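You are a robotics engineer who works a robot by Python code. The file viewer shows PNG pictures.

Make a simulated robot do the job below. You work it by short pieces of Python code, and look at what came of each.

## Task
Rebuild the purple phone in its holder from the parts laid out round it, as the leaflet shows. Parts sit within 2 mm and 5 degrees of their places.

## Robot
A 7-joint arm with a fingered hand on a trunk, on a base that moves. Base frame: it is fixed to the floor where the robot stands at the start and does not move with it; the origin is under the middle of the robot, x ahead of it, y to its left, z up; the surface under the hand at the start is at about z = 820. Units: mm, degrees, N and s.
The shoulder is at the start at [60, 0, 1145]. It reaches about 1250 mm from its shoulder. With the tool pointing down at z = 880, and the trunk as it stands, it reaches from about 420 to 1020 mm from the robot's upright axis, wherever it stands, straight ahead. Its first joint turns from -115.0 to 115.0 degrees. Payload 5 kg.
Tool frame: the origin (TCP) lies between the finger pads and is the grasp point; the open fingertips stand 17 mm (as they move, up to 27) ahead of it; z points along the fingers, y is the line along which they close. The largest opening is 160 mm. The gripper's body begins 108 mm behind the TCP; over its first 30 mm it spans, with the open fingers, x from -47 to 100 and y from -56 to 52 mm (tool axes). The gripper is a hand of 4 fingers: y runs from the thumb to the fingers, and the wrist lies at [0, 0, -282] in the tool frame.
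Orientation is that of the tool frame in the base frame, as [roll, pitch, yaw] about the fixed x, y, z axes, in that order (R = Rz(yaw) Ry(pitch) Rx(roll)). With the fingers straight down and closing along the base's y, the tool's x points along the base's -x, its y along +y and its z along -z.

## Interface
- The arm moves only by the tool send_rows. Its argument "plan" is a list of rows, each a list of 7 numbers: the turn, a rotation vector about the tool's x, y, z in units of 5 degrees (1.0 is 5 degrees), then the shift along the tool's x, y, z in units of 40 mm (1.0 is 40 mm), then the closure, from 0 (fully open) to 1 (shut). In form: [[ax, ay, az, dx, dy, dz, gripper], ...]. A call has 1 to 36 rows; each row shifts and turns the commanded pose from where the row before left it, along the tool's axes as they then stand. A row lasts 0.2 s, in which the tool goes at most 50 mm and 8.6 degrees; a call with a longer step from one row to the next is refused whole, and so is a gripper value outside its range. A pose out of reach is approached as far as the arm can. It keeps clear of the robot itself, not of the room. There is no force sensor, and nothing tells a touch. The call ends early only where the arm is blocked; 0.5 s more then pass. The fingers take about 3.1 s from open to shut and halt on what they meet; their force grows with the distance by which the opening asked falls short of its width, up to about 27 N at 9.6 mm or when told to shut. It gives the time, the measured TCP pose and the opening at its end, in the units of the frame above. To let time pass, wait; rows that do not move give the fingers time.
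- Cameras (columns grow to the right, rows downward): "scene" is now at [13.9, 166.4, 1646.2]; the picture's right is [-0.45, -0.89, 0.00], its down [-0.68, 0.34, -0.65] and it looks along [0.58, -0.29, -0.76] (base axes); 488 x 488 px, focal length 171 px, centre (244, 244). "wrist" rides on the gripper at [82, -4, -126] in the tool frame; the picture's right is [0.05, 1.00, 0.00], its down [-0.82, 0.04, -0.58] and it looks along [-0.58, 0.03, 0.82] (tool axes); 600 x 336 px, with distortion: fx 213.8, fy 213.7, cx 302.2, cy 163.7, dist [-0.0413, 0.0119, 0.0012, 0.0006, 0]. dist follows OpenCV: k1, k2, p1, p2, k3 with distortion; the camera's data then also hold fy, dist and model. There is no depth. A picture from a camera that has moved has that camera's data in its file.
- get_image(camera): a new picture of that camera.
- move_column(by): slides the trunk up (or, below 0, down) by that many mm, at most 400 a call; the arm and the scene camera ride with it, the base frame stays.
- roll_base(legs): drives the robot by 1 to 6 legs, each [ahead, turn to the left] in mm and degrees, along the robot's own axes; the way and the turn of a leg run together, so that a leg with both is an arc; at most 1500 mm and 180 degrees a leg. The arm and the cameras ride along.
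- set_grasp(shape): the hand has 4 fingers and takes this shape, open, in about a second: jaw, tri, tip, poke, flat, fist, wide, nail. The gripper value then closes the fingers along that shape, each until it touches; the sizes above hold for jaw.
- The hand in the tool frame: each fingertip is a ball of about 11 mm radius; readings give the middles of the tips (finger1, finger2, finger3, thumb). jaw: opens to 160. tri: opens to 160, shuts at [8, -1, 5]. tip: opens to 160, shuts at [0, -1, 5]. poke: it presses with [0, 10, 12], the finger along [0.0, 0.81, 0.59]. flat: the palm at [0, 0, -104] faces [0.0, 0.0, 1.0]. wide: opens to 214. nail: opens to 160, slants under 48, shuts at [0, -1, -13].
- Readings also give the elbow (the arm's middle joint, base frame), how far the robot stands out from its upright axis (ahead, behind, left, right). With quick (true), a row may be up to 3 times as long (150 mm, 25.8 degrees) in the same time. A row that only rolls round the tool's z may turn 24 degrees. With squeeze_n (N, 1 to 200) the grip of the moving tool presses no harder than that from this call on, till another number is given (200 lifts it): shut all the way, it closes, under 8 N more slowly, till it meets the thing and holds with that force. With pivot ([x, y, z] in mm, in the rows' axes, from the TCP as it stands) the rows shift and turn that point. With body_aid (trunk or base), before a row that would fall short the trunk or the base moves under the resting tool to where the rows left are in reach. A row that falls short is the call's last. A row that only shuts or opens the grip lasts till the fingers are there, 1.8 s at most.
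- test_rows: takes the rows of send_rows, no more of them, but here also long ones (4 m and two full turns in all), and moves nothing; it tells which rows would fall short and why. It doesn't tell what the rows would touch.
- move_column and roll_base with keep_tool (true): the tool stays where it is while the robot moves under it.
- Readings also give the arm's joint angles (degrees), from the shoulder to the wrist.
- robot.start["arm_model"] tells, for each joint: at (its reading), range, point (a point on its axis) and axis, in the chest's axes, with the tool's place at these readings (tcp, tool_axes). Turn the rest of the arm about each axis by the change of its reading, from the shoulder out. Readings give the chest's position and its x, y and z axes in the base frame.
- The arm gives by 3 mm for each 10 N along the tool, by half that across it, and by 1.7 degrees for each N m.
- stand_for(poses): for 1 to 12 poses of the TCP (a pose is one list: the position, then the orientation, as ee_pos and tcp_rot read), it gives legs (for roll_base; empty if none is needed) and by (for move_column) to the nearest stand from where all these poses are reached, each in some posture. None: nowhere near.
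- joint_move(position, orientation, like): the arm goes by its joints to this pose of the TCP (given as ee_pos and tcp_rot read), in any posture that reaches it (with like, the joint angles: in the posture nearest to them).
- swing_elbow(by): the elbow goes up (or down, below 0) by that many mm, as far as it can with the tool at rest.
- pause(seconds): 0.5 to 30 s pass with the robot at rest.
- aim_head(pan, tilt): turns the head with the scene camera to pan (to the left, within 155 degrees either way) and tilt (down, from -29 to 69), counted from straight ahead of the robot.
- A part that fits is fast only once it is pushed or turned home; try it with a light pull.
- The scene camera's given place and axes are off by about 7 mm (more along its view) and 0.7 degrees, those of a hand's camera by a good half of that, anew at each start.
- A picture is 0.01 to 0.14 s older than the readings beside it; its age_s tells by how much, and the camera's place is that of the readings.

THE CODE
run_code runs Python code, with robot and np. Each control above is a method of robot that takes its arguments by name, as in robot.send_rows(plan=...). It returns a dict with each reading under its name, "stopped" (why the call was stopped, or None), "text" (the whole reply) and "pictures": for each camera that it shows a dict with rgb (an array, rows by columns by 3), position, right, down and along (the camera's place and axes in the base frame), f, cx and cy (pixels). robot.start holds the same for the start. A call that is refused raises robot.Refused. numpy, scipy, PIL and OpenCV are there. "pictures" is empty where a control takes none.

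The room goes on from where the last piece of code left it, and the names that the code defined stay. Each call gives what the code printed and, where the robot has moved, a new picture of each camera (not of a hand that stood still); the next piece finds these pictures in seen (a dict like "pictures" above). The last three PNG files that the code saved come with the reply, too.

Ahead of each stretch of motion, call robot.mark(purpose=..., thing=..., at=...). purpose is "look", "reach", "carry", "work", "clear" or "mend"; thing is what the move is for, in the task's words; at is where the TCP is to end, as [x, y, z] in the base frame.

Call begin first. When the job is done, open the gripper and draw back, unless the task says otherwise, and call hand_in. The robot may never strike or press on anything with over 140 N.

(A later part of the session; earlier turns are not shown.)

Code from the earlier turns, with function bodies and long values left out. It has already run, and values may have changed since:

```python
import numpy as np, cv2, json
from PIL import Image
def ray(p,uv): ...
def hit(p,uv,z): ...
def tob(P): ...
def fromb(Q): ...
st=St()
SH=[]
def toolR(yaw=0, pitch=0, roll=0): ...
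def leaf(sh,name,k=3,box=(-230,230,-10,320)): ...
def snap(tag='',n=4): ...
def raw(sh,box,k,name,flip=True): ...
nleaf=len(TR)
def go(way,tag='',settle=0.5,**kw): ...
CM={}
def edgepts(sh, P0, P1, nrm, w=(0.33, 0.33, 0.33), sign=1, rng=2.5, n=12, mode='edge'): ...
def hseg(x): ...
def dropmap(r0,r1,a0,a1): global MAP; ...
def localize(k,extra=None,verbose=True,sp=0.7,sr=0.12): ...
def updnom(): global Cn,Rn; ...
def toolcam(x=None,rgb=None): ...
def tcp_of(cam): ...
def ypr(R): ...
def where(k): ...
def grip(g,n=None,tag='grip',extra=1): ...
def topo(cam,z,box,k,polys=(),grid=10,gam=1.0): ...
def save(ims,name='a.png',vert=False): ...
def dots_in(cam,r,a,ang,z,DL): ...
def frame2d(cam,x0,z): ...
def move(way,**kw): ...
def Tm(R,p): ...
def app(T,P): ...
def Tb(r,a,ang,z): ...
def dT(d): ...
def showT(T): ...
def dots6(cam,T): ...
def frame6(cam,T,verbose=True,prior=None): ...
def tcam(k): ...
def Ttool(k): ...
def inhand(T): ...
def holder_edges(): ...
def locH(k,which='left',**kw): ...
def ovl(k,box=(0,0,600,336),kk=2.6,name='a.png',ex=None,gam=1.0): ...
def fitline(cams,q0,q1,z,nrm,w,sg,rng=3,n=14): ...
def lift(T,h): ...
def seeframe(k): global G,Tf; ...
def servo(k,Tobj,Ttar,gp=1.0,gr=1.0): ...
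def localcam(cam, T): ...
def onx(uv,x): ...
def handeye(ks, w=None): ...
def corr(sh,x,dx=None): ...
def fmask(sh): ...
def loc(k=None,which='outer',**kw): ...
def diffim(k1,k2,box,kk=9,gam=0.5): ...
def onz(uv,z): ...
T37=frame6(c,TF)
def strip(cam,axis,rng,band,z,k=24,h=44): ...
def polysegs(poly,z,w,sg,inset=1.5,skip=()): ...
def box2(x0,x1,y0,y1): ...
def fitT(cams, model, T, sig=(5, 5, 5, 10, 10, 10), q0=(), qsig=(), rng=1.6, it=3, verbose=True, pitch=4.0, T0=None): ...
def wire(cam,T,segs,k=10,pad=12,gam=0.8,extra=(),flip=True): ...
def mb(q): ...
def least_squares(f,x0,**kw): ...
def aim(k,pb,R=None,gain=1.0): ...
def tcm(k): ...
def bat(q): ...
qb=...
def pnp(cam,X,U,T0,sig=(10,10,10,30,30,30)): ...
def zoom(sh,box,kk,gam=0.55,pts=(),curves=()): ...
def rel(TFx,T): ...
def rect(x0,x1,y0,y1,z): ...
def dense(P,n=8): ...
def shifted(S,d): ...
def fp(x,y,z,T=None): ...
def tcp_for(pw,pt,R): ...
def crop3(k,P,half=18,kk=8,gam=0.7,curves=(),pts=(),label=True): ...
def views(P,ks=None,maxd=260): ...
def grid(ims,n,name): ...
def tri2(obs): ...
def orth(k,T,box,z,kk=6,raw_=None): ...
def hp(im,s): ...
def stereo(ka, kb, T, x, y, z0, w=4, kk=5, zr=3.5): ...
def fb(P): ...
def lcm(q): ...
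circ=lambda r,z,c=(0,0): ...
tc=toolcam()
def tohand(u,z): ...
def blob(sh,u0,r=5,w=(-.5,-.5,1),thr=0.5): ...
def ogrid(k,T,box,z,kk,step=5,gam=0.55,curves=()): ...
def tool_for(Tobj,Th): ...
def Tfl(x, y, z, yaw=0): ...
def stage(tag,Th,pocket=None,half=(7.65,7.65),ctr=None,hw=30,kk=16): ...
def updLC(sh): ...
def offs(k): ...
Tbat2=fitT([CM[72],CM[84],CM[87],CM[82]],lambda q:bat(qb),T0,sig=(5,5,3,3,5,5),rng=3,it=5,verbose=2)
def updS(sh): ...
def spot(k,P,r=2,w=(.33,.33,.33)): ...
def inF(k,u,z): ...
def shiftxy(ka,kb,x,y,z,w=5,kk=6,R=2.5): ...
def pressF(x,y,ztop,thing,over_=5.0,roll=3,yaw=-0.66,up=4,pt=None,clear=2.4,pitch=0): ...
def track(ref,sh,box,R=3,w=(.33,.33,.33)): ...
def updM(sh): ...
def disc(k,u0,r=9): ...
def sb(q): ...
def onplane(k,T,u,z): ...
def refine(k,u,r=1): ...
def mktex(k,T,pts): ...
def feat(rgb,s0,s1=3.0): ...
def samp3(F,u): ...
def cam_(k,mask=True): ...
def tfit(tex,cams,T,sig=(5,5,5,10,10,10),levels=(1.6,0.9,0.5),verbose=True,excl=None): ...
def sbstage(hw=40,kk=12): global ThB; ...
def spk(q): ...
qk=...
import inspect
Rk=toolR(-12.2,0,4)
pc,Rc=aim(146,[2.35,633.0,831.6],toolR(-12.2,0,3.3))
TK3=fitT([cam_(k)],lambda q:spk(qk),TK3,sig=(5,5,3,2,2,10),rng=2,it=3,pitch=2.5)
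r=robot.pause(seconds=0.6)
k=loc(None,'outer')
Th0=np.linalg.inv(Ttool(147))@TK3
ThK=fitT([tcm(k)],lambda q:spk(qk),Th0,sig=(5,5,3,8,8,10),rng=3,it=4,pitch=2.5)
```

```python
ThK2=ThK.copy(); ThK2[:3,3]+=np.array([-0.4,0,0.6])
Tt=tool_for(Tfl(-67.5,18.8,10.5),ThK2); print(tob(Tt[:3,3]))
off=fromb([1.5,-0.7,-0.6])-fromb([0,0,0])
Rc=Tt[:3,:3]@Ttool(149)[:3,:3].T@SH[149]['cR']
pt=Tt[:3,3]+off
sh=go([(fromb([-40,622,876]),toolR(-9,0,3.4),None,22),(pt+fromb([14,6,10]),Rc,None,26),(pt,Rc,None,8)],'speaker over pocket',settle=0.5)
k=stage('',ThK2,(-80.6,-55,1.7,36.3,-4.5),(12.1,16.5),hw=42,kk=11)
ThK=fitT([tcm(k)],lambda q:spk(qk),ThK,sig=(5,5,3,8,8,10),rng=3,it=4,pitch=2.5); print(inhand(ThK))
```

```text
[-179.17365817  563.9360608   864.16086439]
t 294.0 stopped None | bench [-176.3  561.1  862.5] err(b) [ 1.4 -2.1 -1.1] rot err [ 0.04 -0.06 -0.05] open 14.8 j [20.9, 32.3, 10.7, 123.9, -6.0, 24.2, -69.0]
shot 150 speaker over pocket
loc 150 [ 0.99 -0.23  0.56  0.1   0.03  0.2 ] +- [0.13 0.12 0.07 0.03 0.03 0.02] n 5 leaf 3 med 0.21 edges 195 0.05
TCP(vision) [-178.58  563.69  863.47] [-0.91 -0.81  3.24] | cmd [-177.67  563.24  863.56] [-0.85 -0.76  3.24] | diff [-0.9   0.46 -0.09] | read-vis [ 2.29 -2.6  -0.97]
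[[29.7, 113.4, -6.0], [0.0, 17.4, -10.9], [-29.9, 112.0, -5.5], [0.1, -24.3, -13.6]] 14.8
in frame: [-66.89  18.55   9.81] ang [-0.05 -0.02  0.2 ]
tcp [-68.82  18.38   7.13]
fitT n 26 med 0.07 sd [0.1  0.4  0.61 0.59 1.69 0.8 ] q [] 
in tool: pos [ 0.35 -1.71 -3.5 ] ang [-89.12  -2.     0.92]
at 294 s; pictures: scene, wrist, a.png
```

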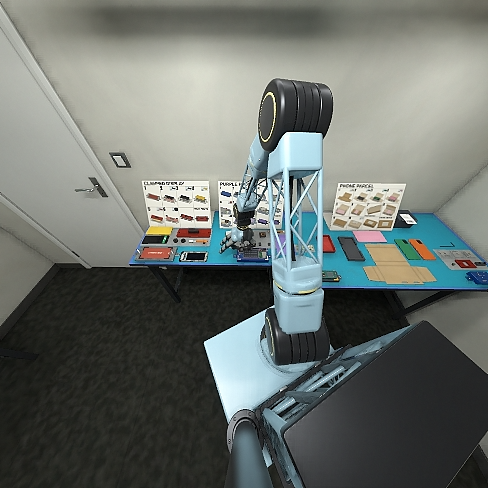

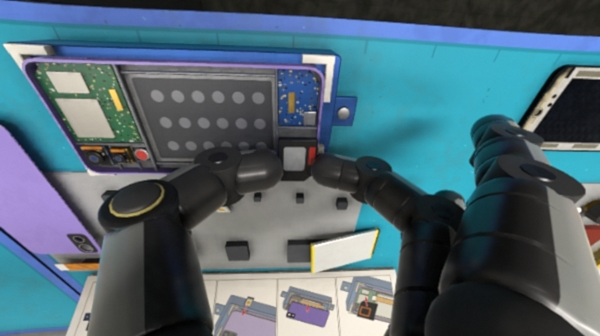

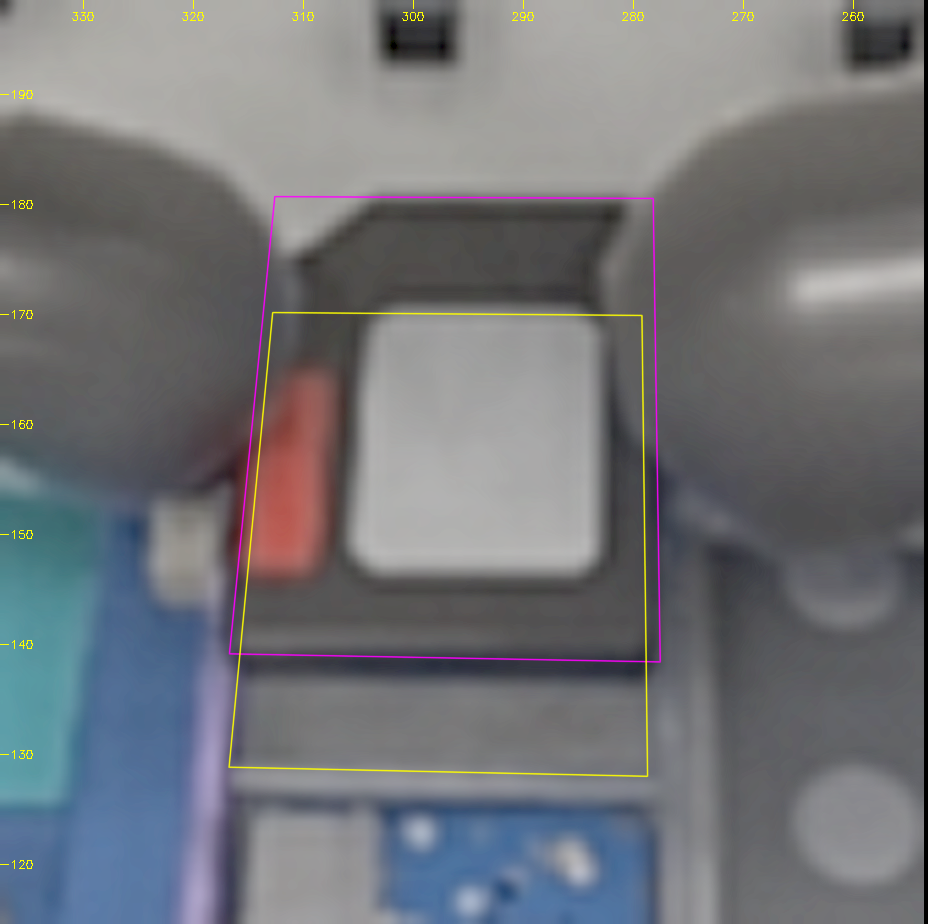

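```python
k=150
pc,Rc=servo(k,Ttool(k)@ThK2,Tfl(-67.45,18.7,2.3),gr=0)
sh=go([(pc,Rc,None,2.5)],'speaker down',settle=0.5)
k=stage('',ThK2,(-80.6,-55,1.7,36.3,-4.5),(12.1,16.5),hw=42,kk=11)
ThK=fitT([tcm(k)],lambda q:spk(qk),ThK,sig=(5,5,3,8,8,10),rng=3,it=4,pitch=2.5); print(inhand(ThK))
```

```text
t 295.7 stopped None | bench [-176.   561.9  857.5] err(b) [ 2.2 -1.5  1.4] rot err [ 0.04 -0.06 -0.05] open 14.8 j [20.8, 32.9, 10.5, 123.9, -6.2, 23.6, -68.9]
shot 151 speaker down
loc 151 [ 0.13 -0.17  0.67 -0.    0.08  0.22] +- [0.14 0.15 0.09 0.03 0.04 0.02] n 4 leaf 2 med 0.32 edges 183 0.05
TCP(vision) [-178.9   564.11  857.24] [-0.92 -0.77  3.24] | cmd [-178.24  563.41  856.05] [-0.85 -0.76  3.24] | diff [-0.66  0.7   1.19] | read-vis [ 2.89 -2.21  0.26]
[[29.7, 113.4, -6.0], [0.0, 17.4, -10.9], [-29.9, 112.0, -5.5], [0.1, -24.3, -13.6]] 14.8
in frame: [-67.21  18.95   3.58] ang [-0.06 -0.03  0.25]
tcp [-69.14  18.78   0.89]
fitT n 26 med 0.08 sd [0.1  0.42 0.64 0.57 1.8  0.92] q [] 
in tool: pos [ 0.94 -1.68 -4.37] ang [-88.02  -0.51   0.2 ]
at 296 s; pictures: scene, wrist, a.png
```

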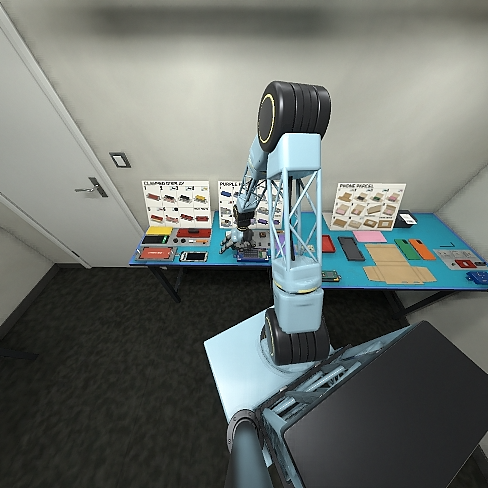

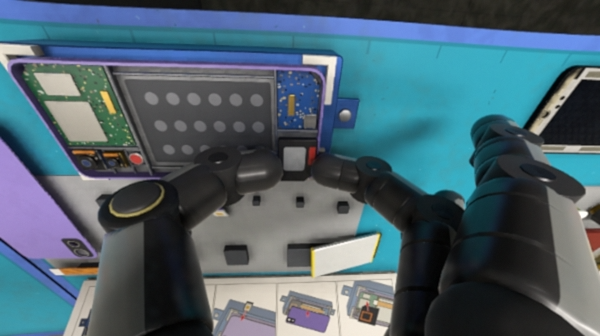

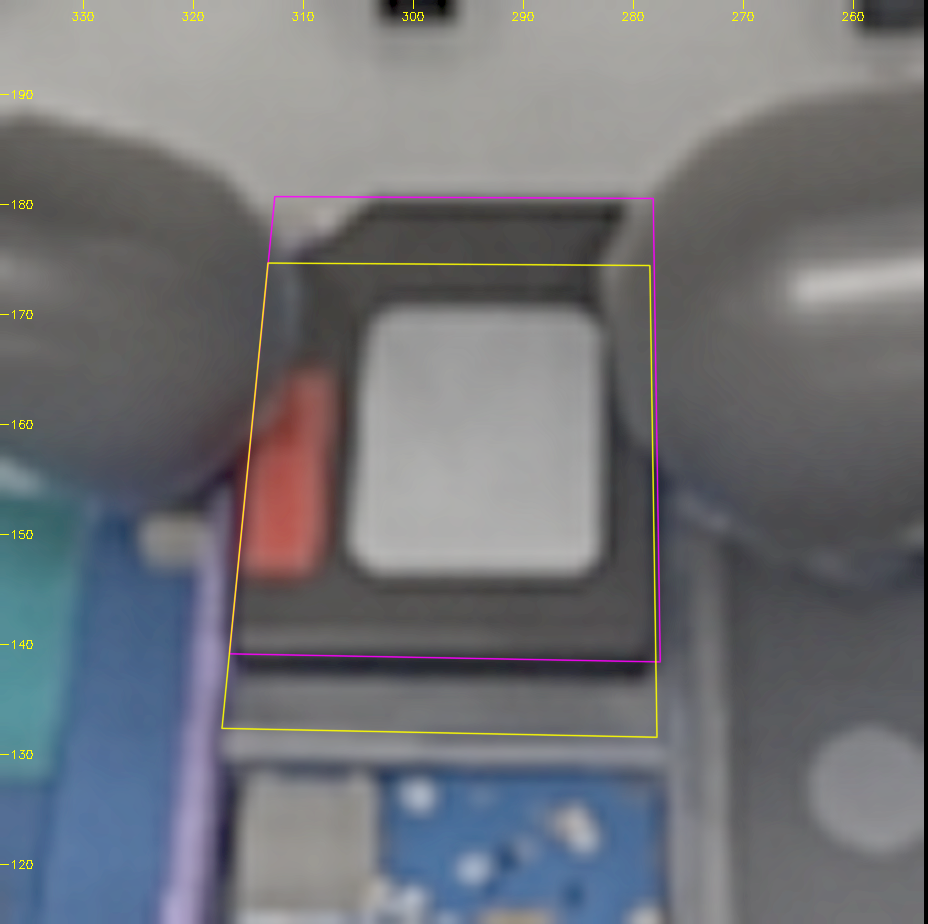

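```python
r=move([(st.p+fromb([-0.2,0,-1.2]),None,None,2)])
robot.mark(purpose='clear',thing='speaker',at=[float(v) for v in st.p])
sh=grip(0.83,None,'release speaker',1)
r=robot.pause(seconds=0.5); st.last=r; sh=snap('after release'); k=loc(None,'outer')
TKf=fitT([cam_(k)],lambda q:spk(qk),Tfl(-67.4,18.9,-1.8),sig=(5,5,3,5,5,10),rng=3,it=4,pitch=2.5); print(rel(T37,TKf))
save([crop3(k,TKf[:3,3],42,11,curves=[(app(T37,rect(-80.6,-55,1.7,36.3,-4.5)),(255,255,0)),(app(TKf,rect(-12.1,12.1,-16.5,16.5,0)),(255,0,255))],gam=0.55)],'a.png')
```

```text
t 297.8 stopped None | bench [-176.8  563.2  856.1] err(b) [ 1.7 -0.2  1.2] rot err [ 0.04 -0.06 -0.05] open 27.9 j [20.7, 33.1, 10.5, 123.7, -6.2, 23.5, -68.8]
tips [[30.2, 121.3, -11.6], [0.0, 23.8, -11.9], [-29.3, 124.5, -14.9], [-0.3, -26.3, -14.3]]
shot 152 release speaker
loc 153 [ 0.53 -0.42  0.32  0.08  0.06  0.1 ] +- [0.12 0.13 0.07 0.03 0.03 0.02] n 6 leaf 3 med 0.17 edges 185 0.06
TCP(vision) [-179.48  564.82  855.87] [-0.92 -0.79  3.26] | cmd [-178.44  563.41  854.85] [-0.85 -0.76  3.24] | diff [-1.03  1.41  1.02] | read-vis [ 2.71 -1.62  0.23]
fitT n 41 med 0.19 sd [0.06 0.36 0.56 0.72 1.63 0.7 ] q [] 
in frame: [-67.85  18.66  -0.31] ang [1.1  3.56 7.08]
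at 298 s; pictures: scene, wrist, a.png
```

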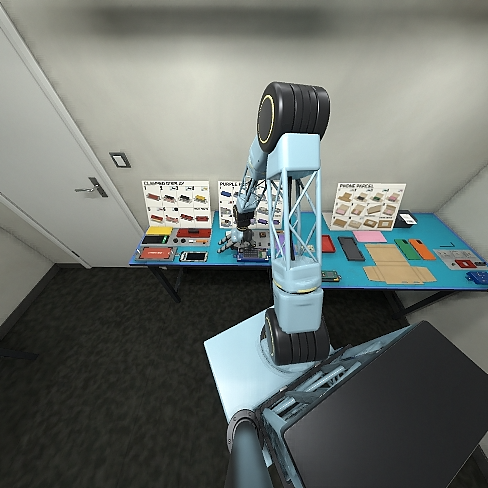

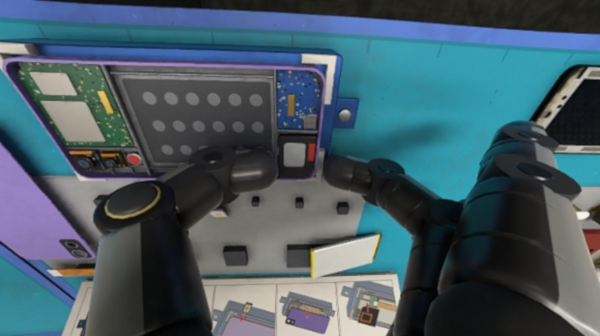

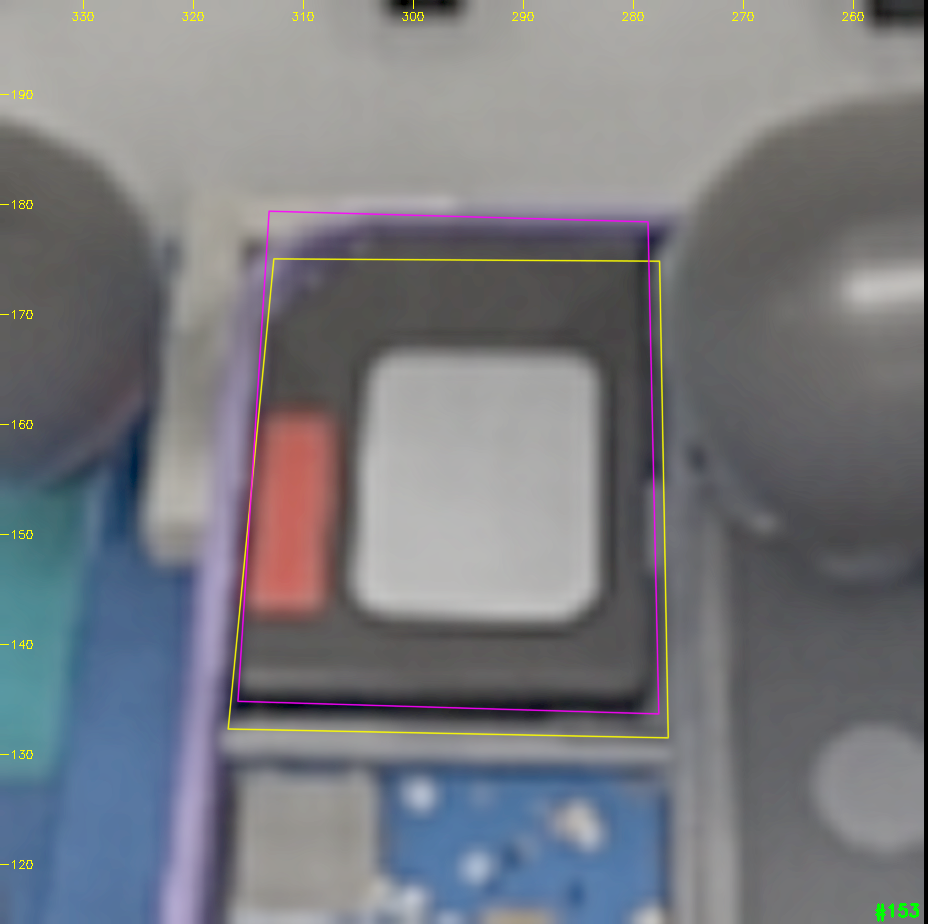

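```python
gx,gy=np.meshgrid(np.arange(-11.4,11.5,0.5),np.arange(-15.5,10,0.5)); ptsK=np.c_[gx.ravel(),gy.ravel(),np.zeros(gx.size)]
TKref=Tb(2.35,633.05,-12.35,835.2)
texK=mktex(147,TKref,ptsK)
for z in (-1.8,-2.3):
    TKf=tfit(texK,[cam_(153)],Tfl(-67.5,19,z),sig=(5,5,3,6,6,10)); print(rel(T37,TKf))
Image.fromarray(ogrid(153,T37,(-86,-48,-6,42),-2.2,18)).save('a.png')
```

```text
tfit n [2342] ncc 0.965 sd [0.04 0.26 0.41 0.5  0.77 0.32]
in frame: [-67.92  19.42  -2.38] ang [-0.75 -0.32 -0.87]
tfit n [2342] ncc 0.965 sd [0.04 0.26 0.41 0.5  0.77 0.32]
in frame: [-67.92  19.43  -2.4 ] ang [-0.75 -0.31 -0.86]
at 298 s; pictures: a.png
```

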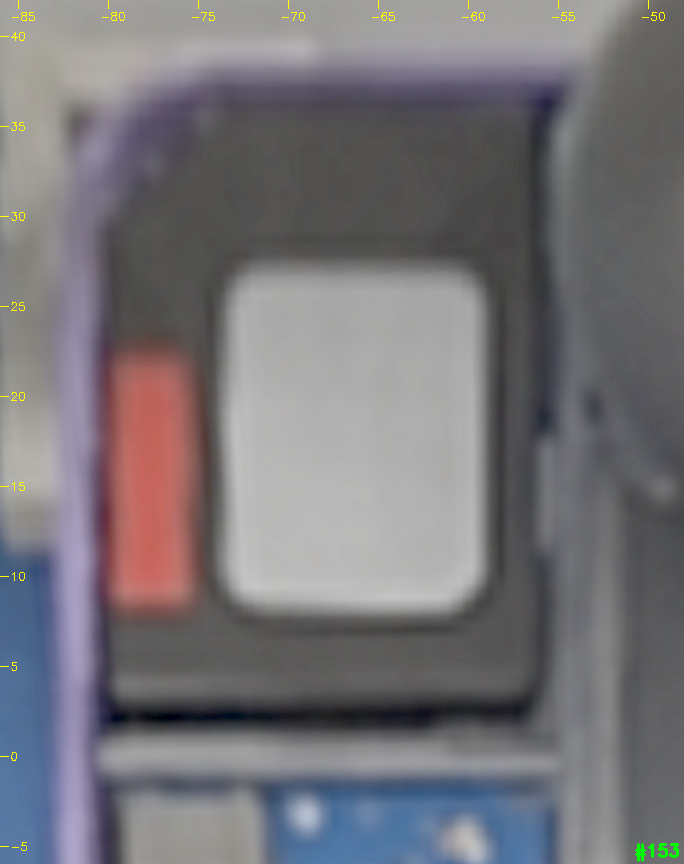

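```python
k=pressF(-67.6,19.0,-2.3,'speaker',over_=5,roll=4,yaw=-0.8,up=4)
save([crop3(k,fp(-67.8,19,-2.3),42,11,gam=0.55)],'a.png')
```

```text
t 301.1 stopped None | bench [-199.4  562.5  852.7] err(b) [ 1.7 -0.8  3.9] rot err [0.4  0.18 0.31] open 28.6 j [18.2, 33.7, 10.3, 123.3, -6.1, 22.6, -66.5]
shot 154 press speaker
loc 154 [-0.25  0.45  1.02  0.05  0.12  0.16] +- [0.11 0.14 0.07 0.03 0.03 0.02] n 8 leaf 3 med 0.29 edges 190 0.05
TCP(vision) [-201.74  564.29  852.43] [-1.14 -0.16  3.71] | cmd [-201.15  563.27  848.75] [-0.8 -0.   4. ] | diff [-0.59  1.03  3.67] | read-vis [ 2.3  -1.78  0.27]
tips in frame [[-215.4, -10.3, 18.1], [-115.0, 18.9, 9.4], [-215.1, 49.0, 18.6], [-64.9, 18.2, 9.8]]
at 301 s; pictures: scene, wrist, a.png
```

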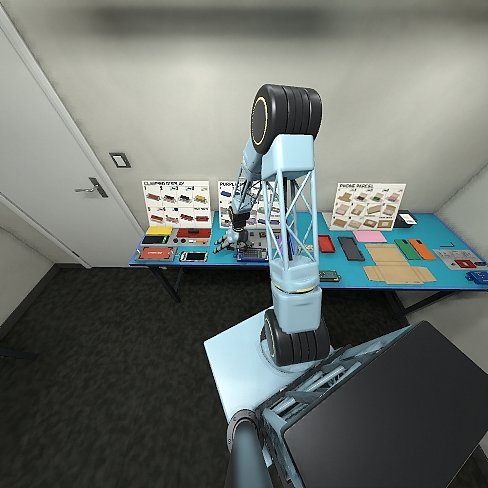

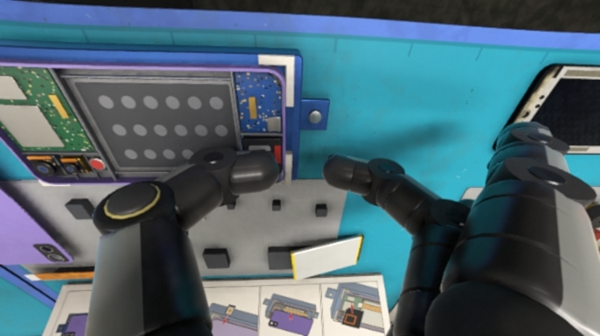

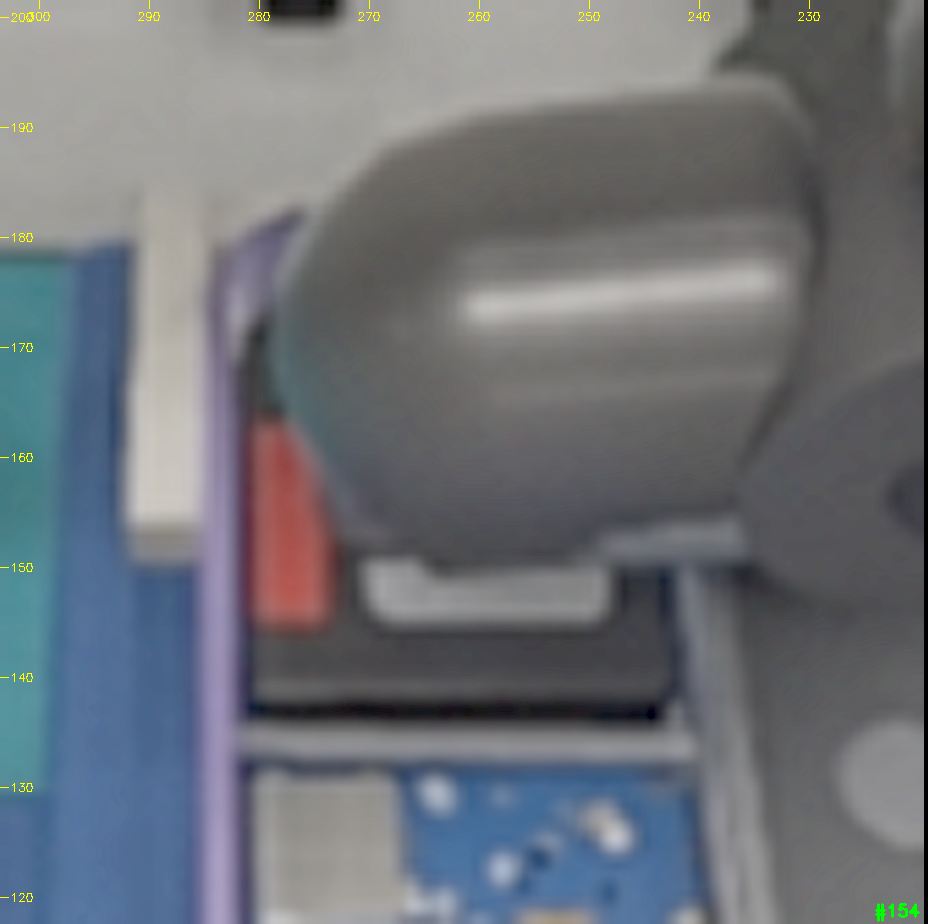

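```python
def inX(u,x):
    v=ray(tc,np.array([u],float))[0]; return tc['position']+v*(x-tc['position'][0])/v[0]
for nm,u,xs in [('thumb ring c',(126,203),(12,15,18)),('ring outer',(93,212),(12,15)),('ring inner',(162,195),(12,15)),('thumb cap',(208,156),(10,12)),('finger cap',(388,167),(10,12)),('thumb link outer up',(82,320),(12,15)),('thumb link inner up',(205,320),(-10,0)),('spare ball',(520,145),(30,))]:
    print(nm,[inX(u,x).round(1).tolist() for x in xs])
raw(SH[154],(0,0,600,336),2,'b.png');
print([(i,s['tag']) for i,s in enumerate(SH)][:110])
```

```text
thumb ring c [[12.0, -72.6, -57.0], [15.0, -69.5, -59.7], [18.0, -66.4, -62.5]]
ring outer [[12.0, -82.2, -62.5], [15.0, -78.7, -65.0]]
ring inner [[12.0, -60.3, -51.4], [15.0, -57.8, -54.4]]
thumb cap [[10.0, -52.9, -16.4], [12.0, -51.4, -19.4]]
finger cap [[10.0, 51.4, -19.4], [12.0, 49.9, -22.3]]
thumb link outer up [[12.0, -56.6, -98.4], [15.0, -54.2, -99.3]]
thumb link inner up [[-10.0, -31.9, -90.5], [0.0, -28.6, -93.6]]
spare ball [[30.0, 118.5, -21.4]]
[(0, 'start'), (1, 'leafA'), (2, 'leafA2'), (3, 'leafB'), (4, 'leafC'), (5, 'matD'), (6, 'matE'), (7, 'matE2'), (8, 'frameF'), (9, 'frameG'), (10, 'frameH'), (11, 'frame_grip'), (12, 'frame_lift'), (13, 'frame2a'), (14, 'frame2b'), (15, 'frame2grip'), (16, 'frame2lift'), (17, 'nail85'), (18, 'nail0.55'), (19, 'nail0.70'), (20, 'frame3a'), (21, 'frame3grip'), (22, 'frame3drag'), (23, 'frame3drag2'), (24, 'tri86'), (25, 'frame4low'), (26, 'frame4grip'), (27, 'frame4lift'), (28, 'frame_over'), (29, 'frame_low1'), (30, 'frame_low2'), (31, 'frame_low3'), (32, 'frame_low4'), (33, 'frame_rel'), (34, 'press0'), (35, 'press1'), (36, 'press2'), (37, 'pockets'), (38, 'mb_hover'), (39, 'mb_low'), (40, 'mb_grip'), (41, 'mb_lift'), (42, 'bat_over'), (43, 'bat_drag'),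 (44, 'bat_hook0'), (45, 'bat_hook1'), (46, 'bat_push'), (47, 'mb2_hover'), (48, 'mb2_low'), (49, 'mb2_grip'), (50, 'mb2_lift'), (51, 'mb2_after'), (52, 'mb_drag0'), (53, 'mb_drag1'), (54, 'mb_drag2'), (55, 'mb3_hover'), (56, 'mb3_low'), (57, 'mb3_grip'), (58, 'mb3_lift'), (59, 'mb4_open'), (60, 'mb4_low'), (61, 'mb4_g0'), (62, 'mb4_g'), (63, 'mb4_g'), (64, 'mb4_rel'), (65, 'mb5_hover'), (66, 'mb5_low'), (67, 'pre'), (68, 'grip mb'), (69, 'g'), (70, 'g2'), (71, 'lift mb'), (72, 'lift mb2'), (73, 'mb hover'), (74, 'mb low'), (75, 'mb low2'), (76, 'mb release'), (77, 'nail out'), (78, 'push mb'), (79, 'drag mb'), (80, 'press mb'), (81, 'after mb'), (82, 'hover LC'), (83, 'LC nudged'), (84, 'LC straddle'), (85, 'grip LC'), (86, 'g'), (87, 'lift LC'), (88, 'LC hover'), (89, 'LC low'), (90, 'LC low2'), (91, 'LC low3'), (92, 'rel LC'), (93, 'rel'), (94, 'press LC'), (95, 'after LC'), (96, 'SC hover'), (97, 'SC straddle'), (98, 'grip SC'), (99, 'g'), (100, 'lift SC'), (101, 'SC hover2'), (102, 'SC low'), (103, 'rel SC'), (104, 'rel'), (105, 'press small camera'), (106, 'after SC'), (107, 'MO hover'), (108, 'MO straddle'), (109, 'MO centre')]
at 301 s; pictures: b.png
```

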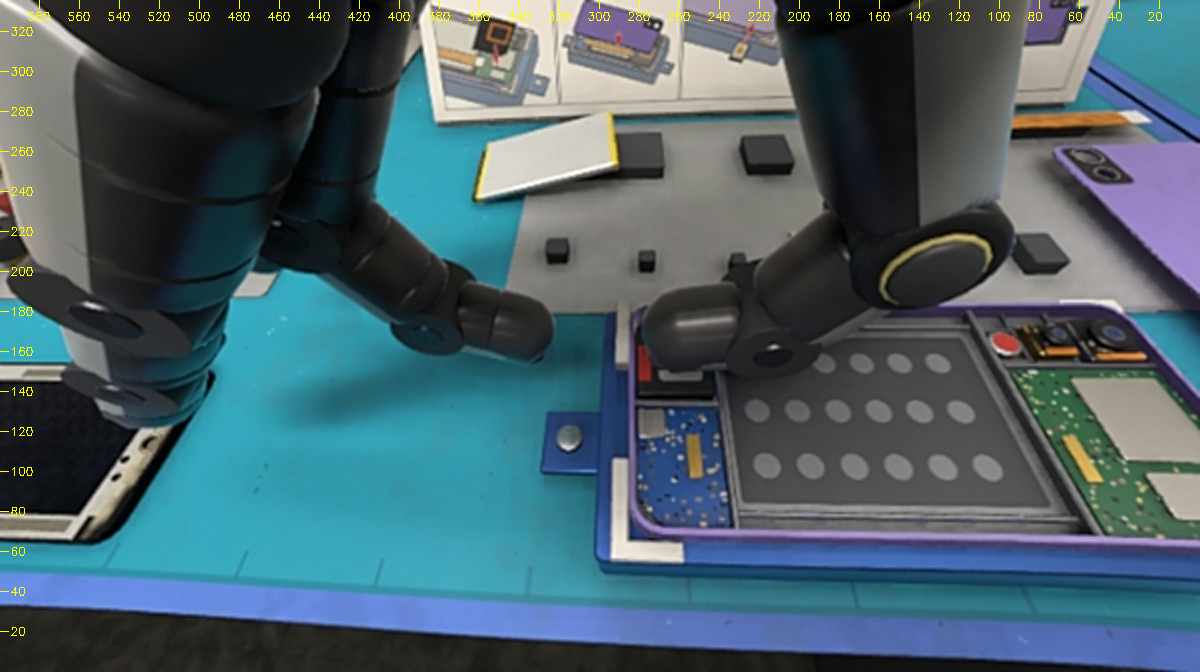

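```python
print(SH[17].keys())
for i in list(range(8,34))+list(range(38,48))+list(range(55,78)):
    s=SH[i]; r=s.get('r') or s.get('last') or s
    try: print(i,s['tag'],r['opening'],r['fingertips'])
    except Exception as e: print(i,s['tag'],'?',e); break
grid([raw(SH[i],(0,60,600,336),1,None) for i in (10,11,17,18,19,20,24,26,66,71)],2,'a.png')
```

```text
dict_keys(['position', 'right', 'down', 'along', 'f', 'cx', 'cy', 'fy', 'dist', 'model', 'age_s', 'rgb', 'dd', 'tp', 'tR', 'tag', 'tips', 'opening', 'shape', 'cp', 'cR', 'gray', 'dx', 'cov'])
8 frameF ? 'fingertips'
at 301 s; pictures: a.png
```

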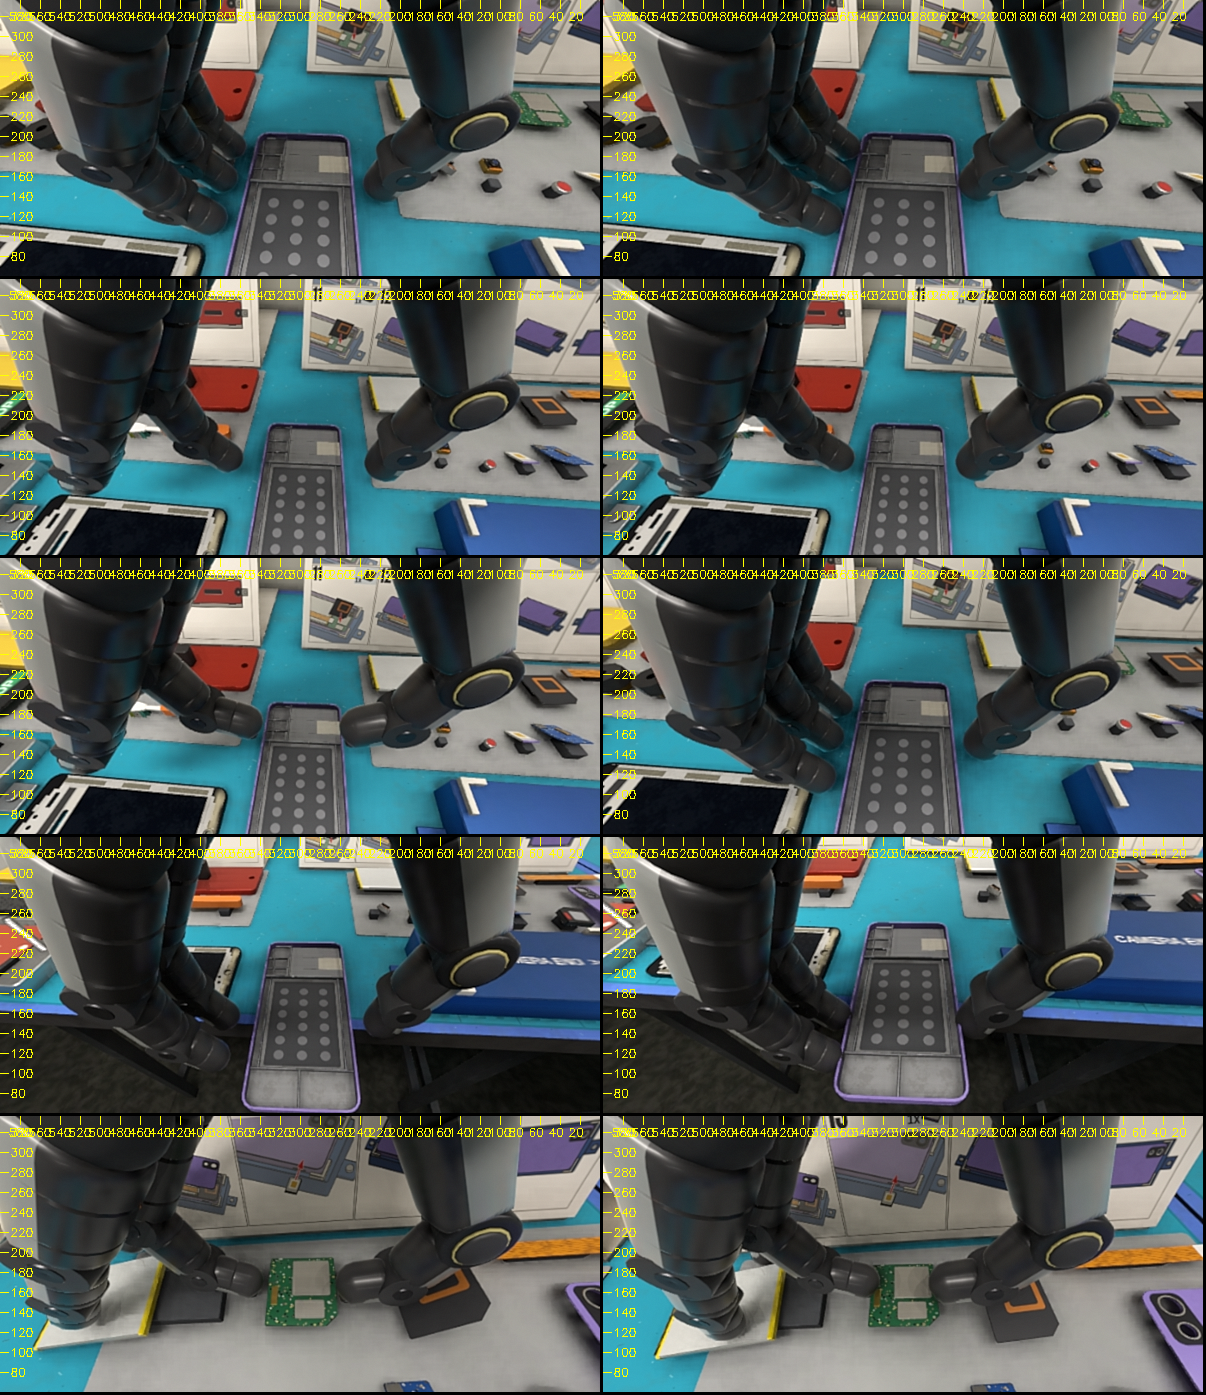

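```python
for i in list(range(8,34))+list(range(38,48))+list(range(55,78)):
    s=SH[i]
    print(i,s['tag'],s['shape'],s['opening'],np.round(s['tips']).astype(int).tolist(), tob(s['cp']).round().tolist() if 'cp' in s else '')
```

```text
8 frameF jaw 159.9 [[30, 90, 7], [0, 90, 6], [-29, 90, 6], [0, -92, 3]] [-313.0, 612.0, 890.0]
9 frameG jaw 97.8 [[31, 57, 6], [0, 58, 6], [-30, 59, 5], [0, -65, 4]] [-319.0, 623.0, 862.0]
10 frameH jaw 87.0 [[30, 54, 6], [0, 55, 6], [-30, 54, 6], [1, -57, 4]] [-320.0, 623.0, 838.0]
11 frame_grip jaw 72.7 [[31, 46, 7], [0, 46, 7], [-30, 45, 6], [0, -51, 4]] [-319.0, 623.0, 836.0]
12 frame_lift jaw 46.1 [[30, 34, 6], [0, 33, 6], [-30, 33, 6], [0, -36, 4]] [-312.0, 620.0, 885.0]
13 frame2a jaw 81.4 [[30, 52, 6], [-1, 51, 6], [-30, 51, 6], [0, -54, 4]] [-315.0, 603.0, 846.0]
14 frame2b jaw 81.7 [[30, 52, 6], [0, 52, 6], [-30, 52, 6], [0, -54, 4]] [-315.0, 603.0, 834.0]
15 frame2grip jaw 73.3 [[31, 46, 6], [0, 46, 8], [-30, 46, 5], [0, -51, 4]] [-316.0, 603.0, 838.0]
16 frame2lift jaw 45.0 [[31, 33, 6], [0, 33, 5], [-30, 32, 6], [0, -36, 4]] [-316.0, 603.0, 849.0]
17 nail85 nail 87.6 [[30, 120, -12], [0, 52, 5], [-29, 122, -12], [-1, -59, 5]] [-316.0, 598.0, 880.0]
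18 nail0.55 nail 72.2 [[30, 120, -10], [0, 44, 6], [-29, 122, -12], [0, -49, 4]] [-316.0, 598.0, 880.0]
19 nail0.70 nail 48.9 [[30, 120, -11], [0, 34, -12], [-31, 124, -14], [0, -38, -11]] [-316.0, 598.0, 880.0]
20 frame3a jaw 83.0 [[30, 51, 6], [0, 52, 6], [-30, 51, 6], [0, -55, 4]] [-315.0, 603.0, 846.0]
21 frame3grip jaw 71.1 [[29, 45, 7], [0, 46, 7], [-29, 46, 6], [-1, -50, 4]] [-316.0, 603.0, 838.0]
22 frame3drag jaw 70.8 [[30, 46, 7], [0, 46, 7], [-29, 46, 8], [-1, -50, 4]] [-307.0, 555.0, 838.0]
23 frame3drag2 jaw 70.6 [[30, 44, 7], [0, 46, 7], [-29, 46, 8], [0, -48, 4]] [-307.0, 511.0, 838.0]
24 tri86 tri 86.2 [[30, 53, 6], [-1, 53, 6], [-30, 125, -15], [0, -57, 4]] [-308.0, 473.0, 853.0]
25 frame4low tri 86.2 [[30, 54, 6], [-1, 53, 6], [-30, 125, -15], [-1, -56, 3]] [-307.0, 472.0, 832.0]
26 frame4grip tri 70.6 [[30, 46, 6], [0, 46, 7], [-30, 112, -3], [0, -49, 4]] [-307.0, 472.0, 832.0]
27 frame4lift tri 70.2 [[30, 46, 6], [0, 46, 7], [-30, 107, -1], [0, -49, 4]] [-307.0, 472.0, 841.0]
28 frame_over tri 70.2 [[30, 46, 6], [0, 46, 7], [-30, 107, -1], [0, -49, 4]] [-140.0, 542.0, 880.0]
29 frame_low1 tri 70.2 [[30, 46, 6], [0, 46, 7], [-30, 107, -1], [0, -49, 4]] [-139.0, 542.0, 864.0]
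30 frame_low2 tri 70.2 [[30, 46, 6], [0, 46, 7], [-30, 107, -1], [0, -49, 4]] [-137.0, 544.0, 864.0]
31 frame_low3 tri 70.2 [[30, 46, 6], [0, 46, 7], [-30, 107, -1], [0, -49, 4]] [-137.0, 545.0, 862.0]
32 frame_low4 tri 70.2 [[30, 46, 6], [0, 46, 7], [-30, 107, -1], [0, -49, 4]] [-137.0, 544.0, 860.0]
33 frame_rel tri 87.1 [[30, 54, 5], [0, 55, 6], [-30, 121, -11], [0, -56, 3]] [-136.0, 544.0, 859.0]
38 mb_hover nail 40.1 [[29, 122, -12], [0, 31, -11], [-31, 124, -15], [-1, -34, -14]] [-109.0, 722.0, 843.0]
39 mb_low nail 40.1 [[29, 122, -12], [0, 31, -11], [-30, 125, -15], [-1, -34, -14]] [-112.0, 722.0, 829.0]
40 mb_grip nail 30.4 [[30, 114, -6], [0, 24, -12], [-29, 110, -3], [0, -29, -14]] [-111.0, 722.0, 828.0]
41 mb_lift nail 25.7 [[31, 122, -13], [0, 22, -12], [-30, 123, -13], [0, -26, -14]] [-111.0, 722.0, 850.0]
42 bat_over nail 0.1 [[29, 118, -8], [0, 7, -12], [-30, 120, -10], [0, -13, -13]] [-192.0, 722.0, 845.0]
43 bat_drag nail 0.1 [[30, 115, -7], [0, 8, -12], [-30, 115, -7], [-1, -12, -13]] [-214.0, 724.0, 832.0]
44 bat_hook0 nail 40.8 [[30, 122, -13], [0, 32, -12], [-30, 122, -12], [1, -33, -14]] [-171.0, 724.0, 840.0]
45 bat_hook1 nail 40.7 [[30, 122, -13], [0, 32, -12], [-30, 122, -12], [1, -33, -14]] [-171.0, 724.0, 834.0]
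46 bat_push nail 40.8 [[30, 122, -13], [0, 32, -12], [-30, 122, -12], [1, -33, -14]] [-195.0, 724.0, 832.0]
47 mb2_hover nail 41.8 [[30, 122, -13], [0, 32, -12], [-30, 122, -12], [-1, -35, -14]] [-116.0, 722.0, 839.0]
55 mb3_hover tip 48.6 [[29, 123, -13], [0, 34, 6], [-31, 125, -15], [0, -37, 4]] [-118.0, 724.0, 852.0]
56 mb3_low tip 48.6 [[29, 123, -13], [0, 34, 6], [-31, 125, -15], [0, -37, 4]] [-117.0, 724.0, 839.0]
57 mb3_grip tip 37.9 [[30, 122, -12], [0, 31, 7], [-31, 125, -15], [0, -32, 5]] [-117.0, 724.0, 839.0]
58 mb3_lift tip 33.3 [[30, 107, -2], [0, 23, 6], [-30, 107, -2], [0, -28, 3]] [-117.0, 724.0, 846.0]
59 mb4_open tip 47.7 [[31, 124, -15], [0, 35, 6], [-30, 124, -14], [0, -37, 4]] [-117.0, 724.0, 846.0]
60 mb4_low tip 48.1 [[31, 124, -15], [0, 35, 6], [-30, 125, -15], [0, -37, 4]] [-117.0, 723.0, 841.0]
61 mb4_g0 tip 37.8 [[30, 114, -6], [-1, 29, 6], [-30, 115, -8], [0, -31, 5]] [-117.0, 723.0, 841.0]
62 mb4_g tip 36.6 [[30, 105, -2], [0, 27, 6], [-30, 101, 2], [0, -31, 5]] [-117.0, 723.0, 841.0]
63 mb4_g tip 36.5 [[30, 105, -2], [0, 26, 5], [-30, 100, 2], [0, -31, 5]] [-117.0, 723.0, 841.0]
64 mb4_rel tip 44.2 [[30, 106, -1], [0, 30, 5], [-30, 100, 2], [0, -36, 4]] [-117.0, 723.0, 841.0]
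65 mb5_hover nail 42.6 [[31, 125, -15], [0, 33, -11], [-29, 125, -15], [0, -35, -14]] [-117.0, 724.0, 838.0]
66 mb5_low nail 42.8 [[31, 125, -15], [0, 33, -11], [-29, 125, -15], [0, -35, -14]] [-118.0, 724.0, 825.0]
67 pre nail 42.8 [[31, 125, -15], [0, 33, -11], [-29, 125, -15], [0, -35, -14]] [-118.0, 724.0, 825.0]
68 grip mb nail 34.6 [[30, 115, -7], [0, 25, -12], [-30, 112, -4], [0, -32, -13]] [-118.0, 724.0, 825.0]
69 g nail 34.1 [[30, 114, -6], [0, 25, -12], [-30, 108, -3], [0, -32, -13]] [-118.0, 724.0, 825.0]
70 g2 nail 34.1 [[30, 114, -6], [0, 25, -12], [-30, 108, -3], [0, -32, -13]] [-118.0, 724.0, 825.0]
71 lift mb nail 29.9 [[30, 106, -1], [0, 24, -12], [-30, 106, -1], [0, -29, -14]] [-112.0, 724.0, 835.0]
72 lift mb2 nail 29.9 [[30, 117, -9], [0, 24, -12], [-30, 117, -9], [0, -29, -14]] [-112.0, 722.0, 849.0]
73 mb hover nail 29.9 [[30, 117, -9], [0, 24, -12], [-30, 117, -9], [0, -29, -14]] [-52.0, 533.0, 866.0]
74 mb low nail 29.9 [[30, 117, -9], [0, 24, -12], [-30, 117, -9], [0, -29, -14]] [-51.0, 532.0, 859.0]
75 mb low2 nail 29.9 [[30, 117, -9], [0, 24, -12], [-30, 117, -9], [0, -29, -14]] [-52.0, 532.0, 858.0]
76 mb release nail 48.2 [[29, 122, -13], [0, 34, -12], [-30, 124, -15], [0, -37, -15]] [-52.0, 532.0, 858.0]
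77 nail out nail 48.2 [[29, 122, -13], [0, 34, -12], [-30, 124, -15], [0, -37, -15]] [-48.0, 532.0, 859.0]
at 301 s; pictures: none, as the robot has not moved
```

```python
save([raw(SH[18],(60,100,480,300),3,None),raw(SH[66],(60,100,480,300),3,None)],'a.png',vert=True)
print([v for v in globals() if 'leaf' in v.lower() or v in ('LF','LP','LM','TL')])
```

```text
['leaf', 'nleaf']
at 301 s; pictures: a.png
```

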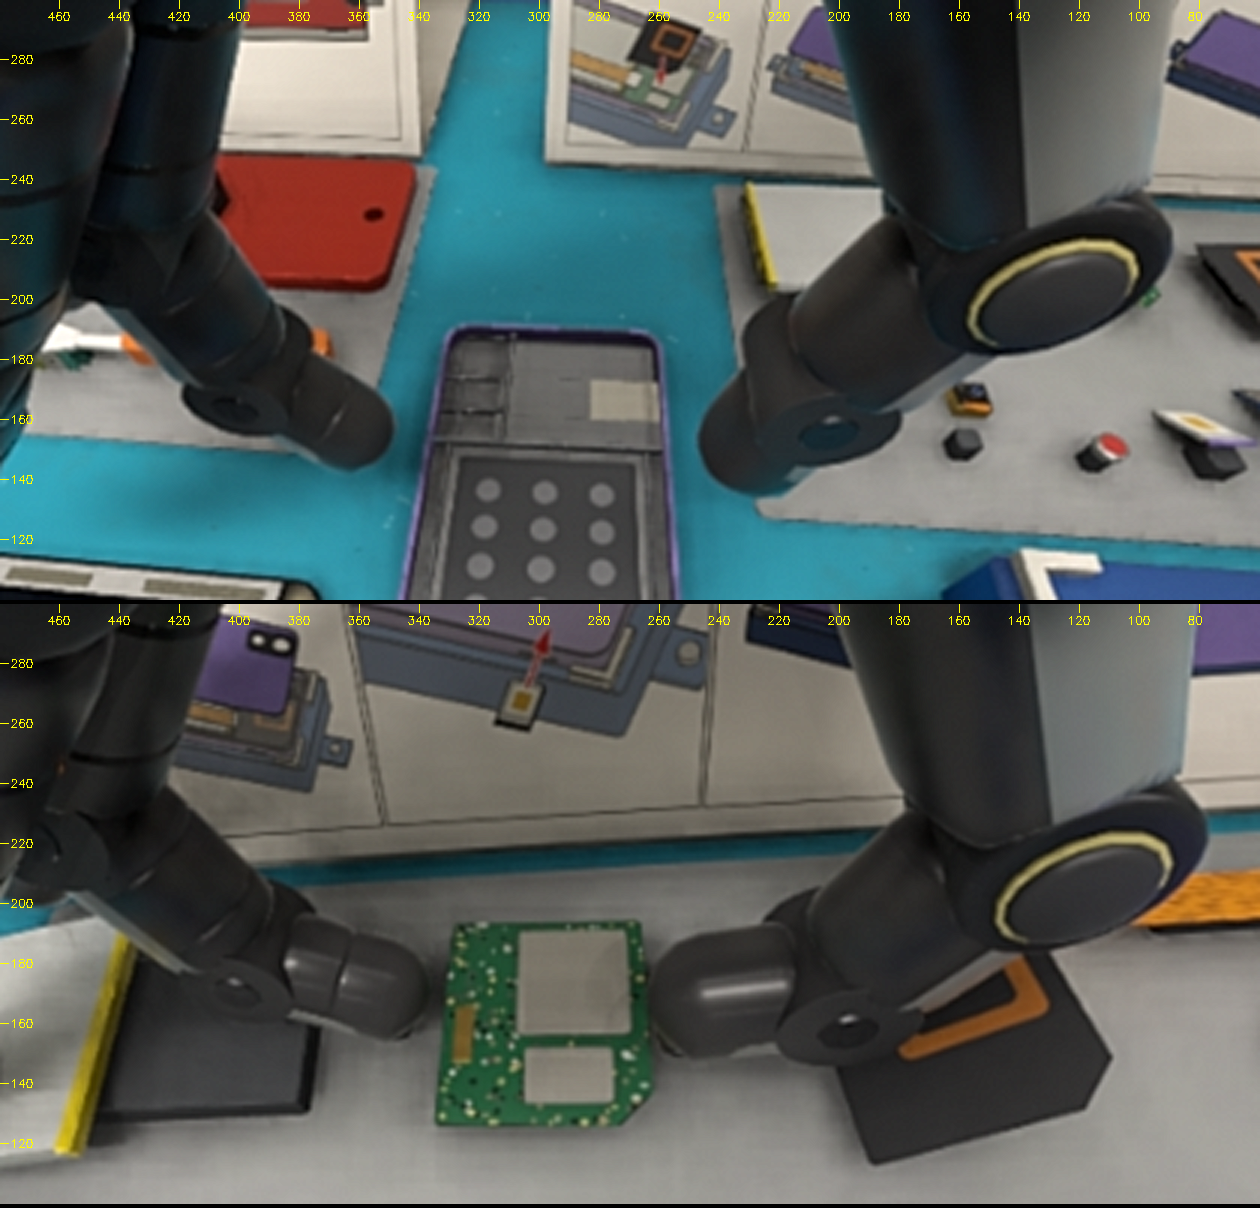

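```python
for nm,u,x in [('18 thumb DIP',(203,155.5),11.5),('18 thumb PIP',(126,201),15),('18 finger DIP',(401,163.5),11),('18 finger PIP',(448,209),12),('66 thumb DIP',(195.5,158.5),11.5),('66 thumb PIP',(115,204),15),('66 finger DIP',(400.5,171),11),('66 finger PIP',(465,216),12)]:
    print(nm,inX(u,x).round(1))
print(SH[18]['tips'],SH[66]['tips'])
print(type(leaf), nleaf if not callable(nleaf) else '')
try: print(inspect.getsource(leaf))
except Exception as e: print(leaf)
# leaflet bottom corners
for k,u in [(154,(383,273)),(154,(62,285)),(146,(240,260)),(145,(385,261)),(18,(297,246)),(66,(300,215))]:
    print(k,[tob(hit(CM[k],[u],z)[0]).round(1).tolist() for z in (821.3,825)])
```

```text
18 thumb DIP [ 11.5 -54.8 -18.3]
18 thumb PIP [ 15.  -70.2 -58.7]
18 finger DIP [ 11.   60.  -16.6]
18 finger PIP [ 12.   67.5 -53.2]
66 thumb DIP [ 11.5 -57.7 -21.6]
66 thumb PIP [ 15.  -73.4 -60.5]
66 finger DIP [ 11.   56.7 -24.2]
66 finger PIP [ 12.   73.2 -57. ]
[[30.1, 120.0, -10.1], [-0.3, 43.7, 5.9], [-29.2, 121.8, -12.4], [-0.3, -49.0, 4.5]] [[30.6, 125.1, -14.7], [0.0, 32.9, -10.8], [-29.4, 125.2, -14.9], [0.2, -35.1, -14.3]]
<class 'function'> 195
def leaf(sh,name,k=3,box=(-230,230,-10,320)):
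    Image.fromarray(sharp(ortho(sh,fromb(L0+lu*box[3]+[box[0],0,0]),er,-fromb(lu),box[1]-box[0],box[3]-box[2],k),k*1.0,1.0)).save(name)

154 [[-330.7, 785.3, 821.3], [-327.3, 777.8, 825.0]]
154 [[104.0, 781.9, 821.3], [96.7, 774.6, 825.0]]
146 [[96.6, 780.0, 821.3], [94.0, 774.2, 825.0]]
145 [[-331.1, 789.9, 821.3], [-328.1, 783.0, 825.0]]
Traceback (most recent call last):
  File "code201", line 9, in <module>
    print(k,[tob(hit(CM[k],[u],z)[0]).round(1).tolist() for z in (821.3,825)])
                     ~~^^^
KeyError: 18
at 301 s; pictures: none, as the robot has not moved
```

```python
cams=[cam_(k) for k in (145,150,151,153,154)]
Tbat3=fitT(cams,lambda q:bat(qb),Tbat2,sig=(5,5,3,5,5,10),rng=2.5,it=4,pitch=4); print(showT(Tbat2)); print(showT(Tbat3))
ks=[k for k in CM if k<155]
Pc=fromb([-329,780,824]); V=views(Pc,ks,420); print(V)
ims=[crop3(k,Pc,20,7,pts=[([fromb([-329,780,824])],(255,0,255))]) for k,_,_ in V[:4]+V[-4:]]
grid(ims,4,'a.png')
save([ogrid(150,T37,(-60,42,-40,40),-6.85,6),ogrid(37,T37,(-60,42,-40,40),-6.85,6)],'b.png')
save([crop3(154,Tbat3[:3,3],50,10,curves=[(app(Tbat3,rect(-42,42,-30,30,0)),(255,0,255))])],'c.png')
```

```text
fitT n 367 med 0.09 sd [0.06 0.29 0.15 0.07 0.09 0.1 ] q [] 
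pos [-239.74  722.78  832.74] yaw 4.11 tiltY -10.27 tiltX -2.29
pos [-239.39  721.01  832.78] yaw 4.06 tiltY -10.28 tiltX -0.07
[(4, 207, [-106, 673, 1038]), (8, 295, [-309, 533, 1012]), (9, 265, [-315, 545, 982]), (10, 246, [-313, 544, 959]), (11, 245, [-312, 544, 958]), (12, 286, [-305, 541, 1005]), (13, 262, [-311, 525, 965]), (14, 256, [-311, 525, 958]), (15, 257, [-312, 525, 958]), (16, 266, [-311, 526, 970]), (17, 294, [-313, 519, 1001]), (20, 262, [-314, 525, 966]), (21, 257, [-314, 524, 959]), (22, 286, [-306, 476, 959]), (23, 311, [-305, 432, 959]), (24, 345, [-303, 394, 973]), (25, 328, [-301, 393, 952]), (26, 328, [-301, 393, 952]), (27, 335, [-302, 394, 962]), (143, 331, [-202, 447, 979]), (144, 323, [-202, 446, 970]), (145, 346, [-185, 448, 1004]), (154, 299, [-193, 485, 971])]
at 301 s; pictures: a.png, b.png, c.png
```

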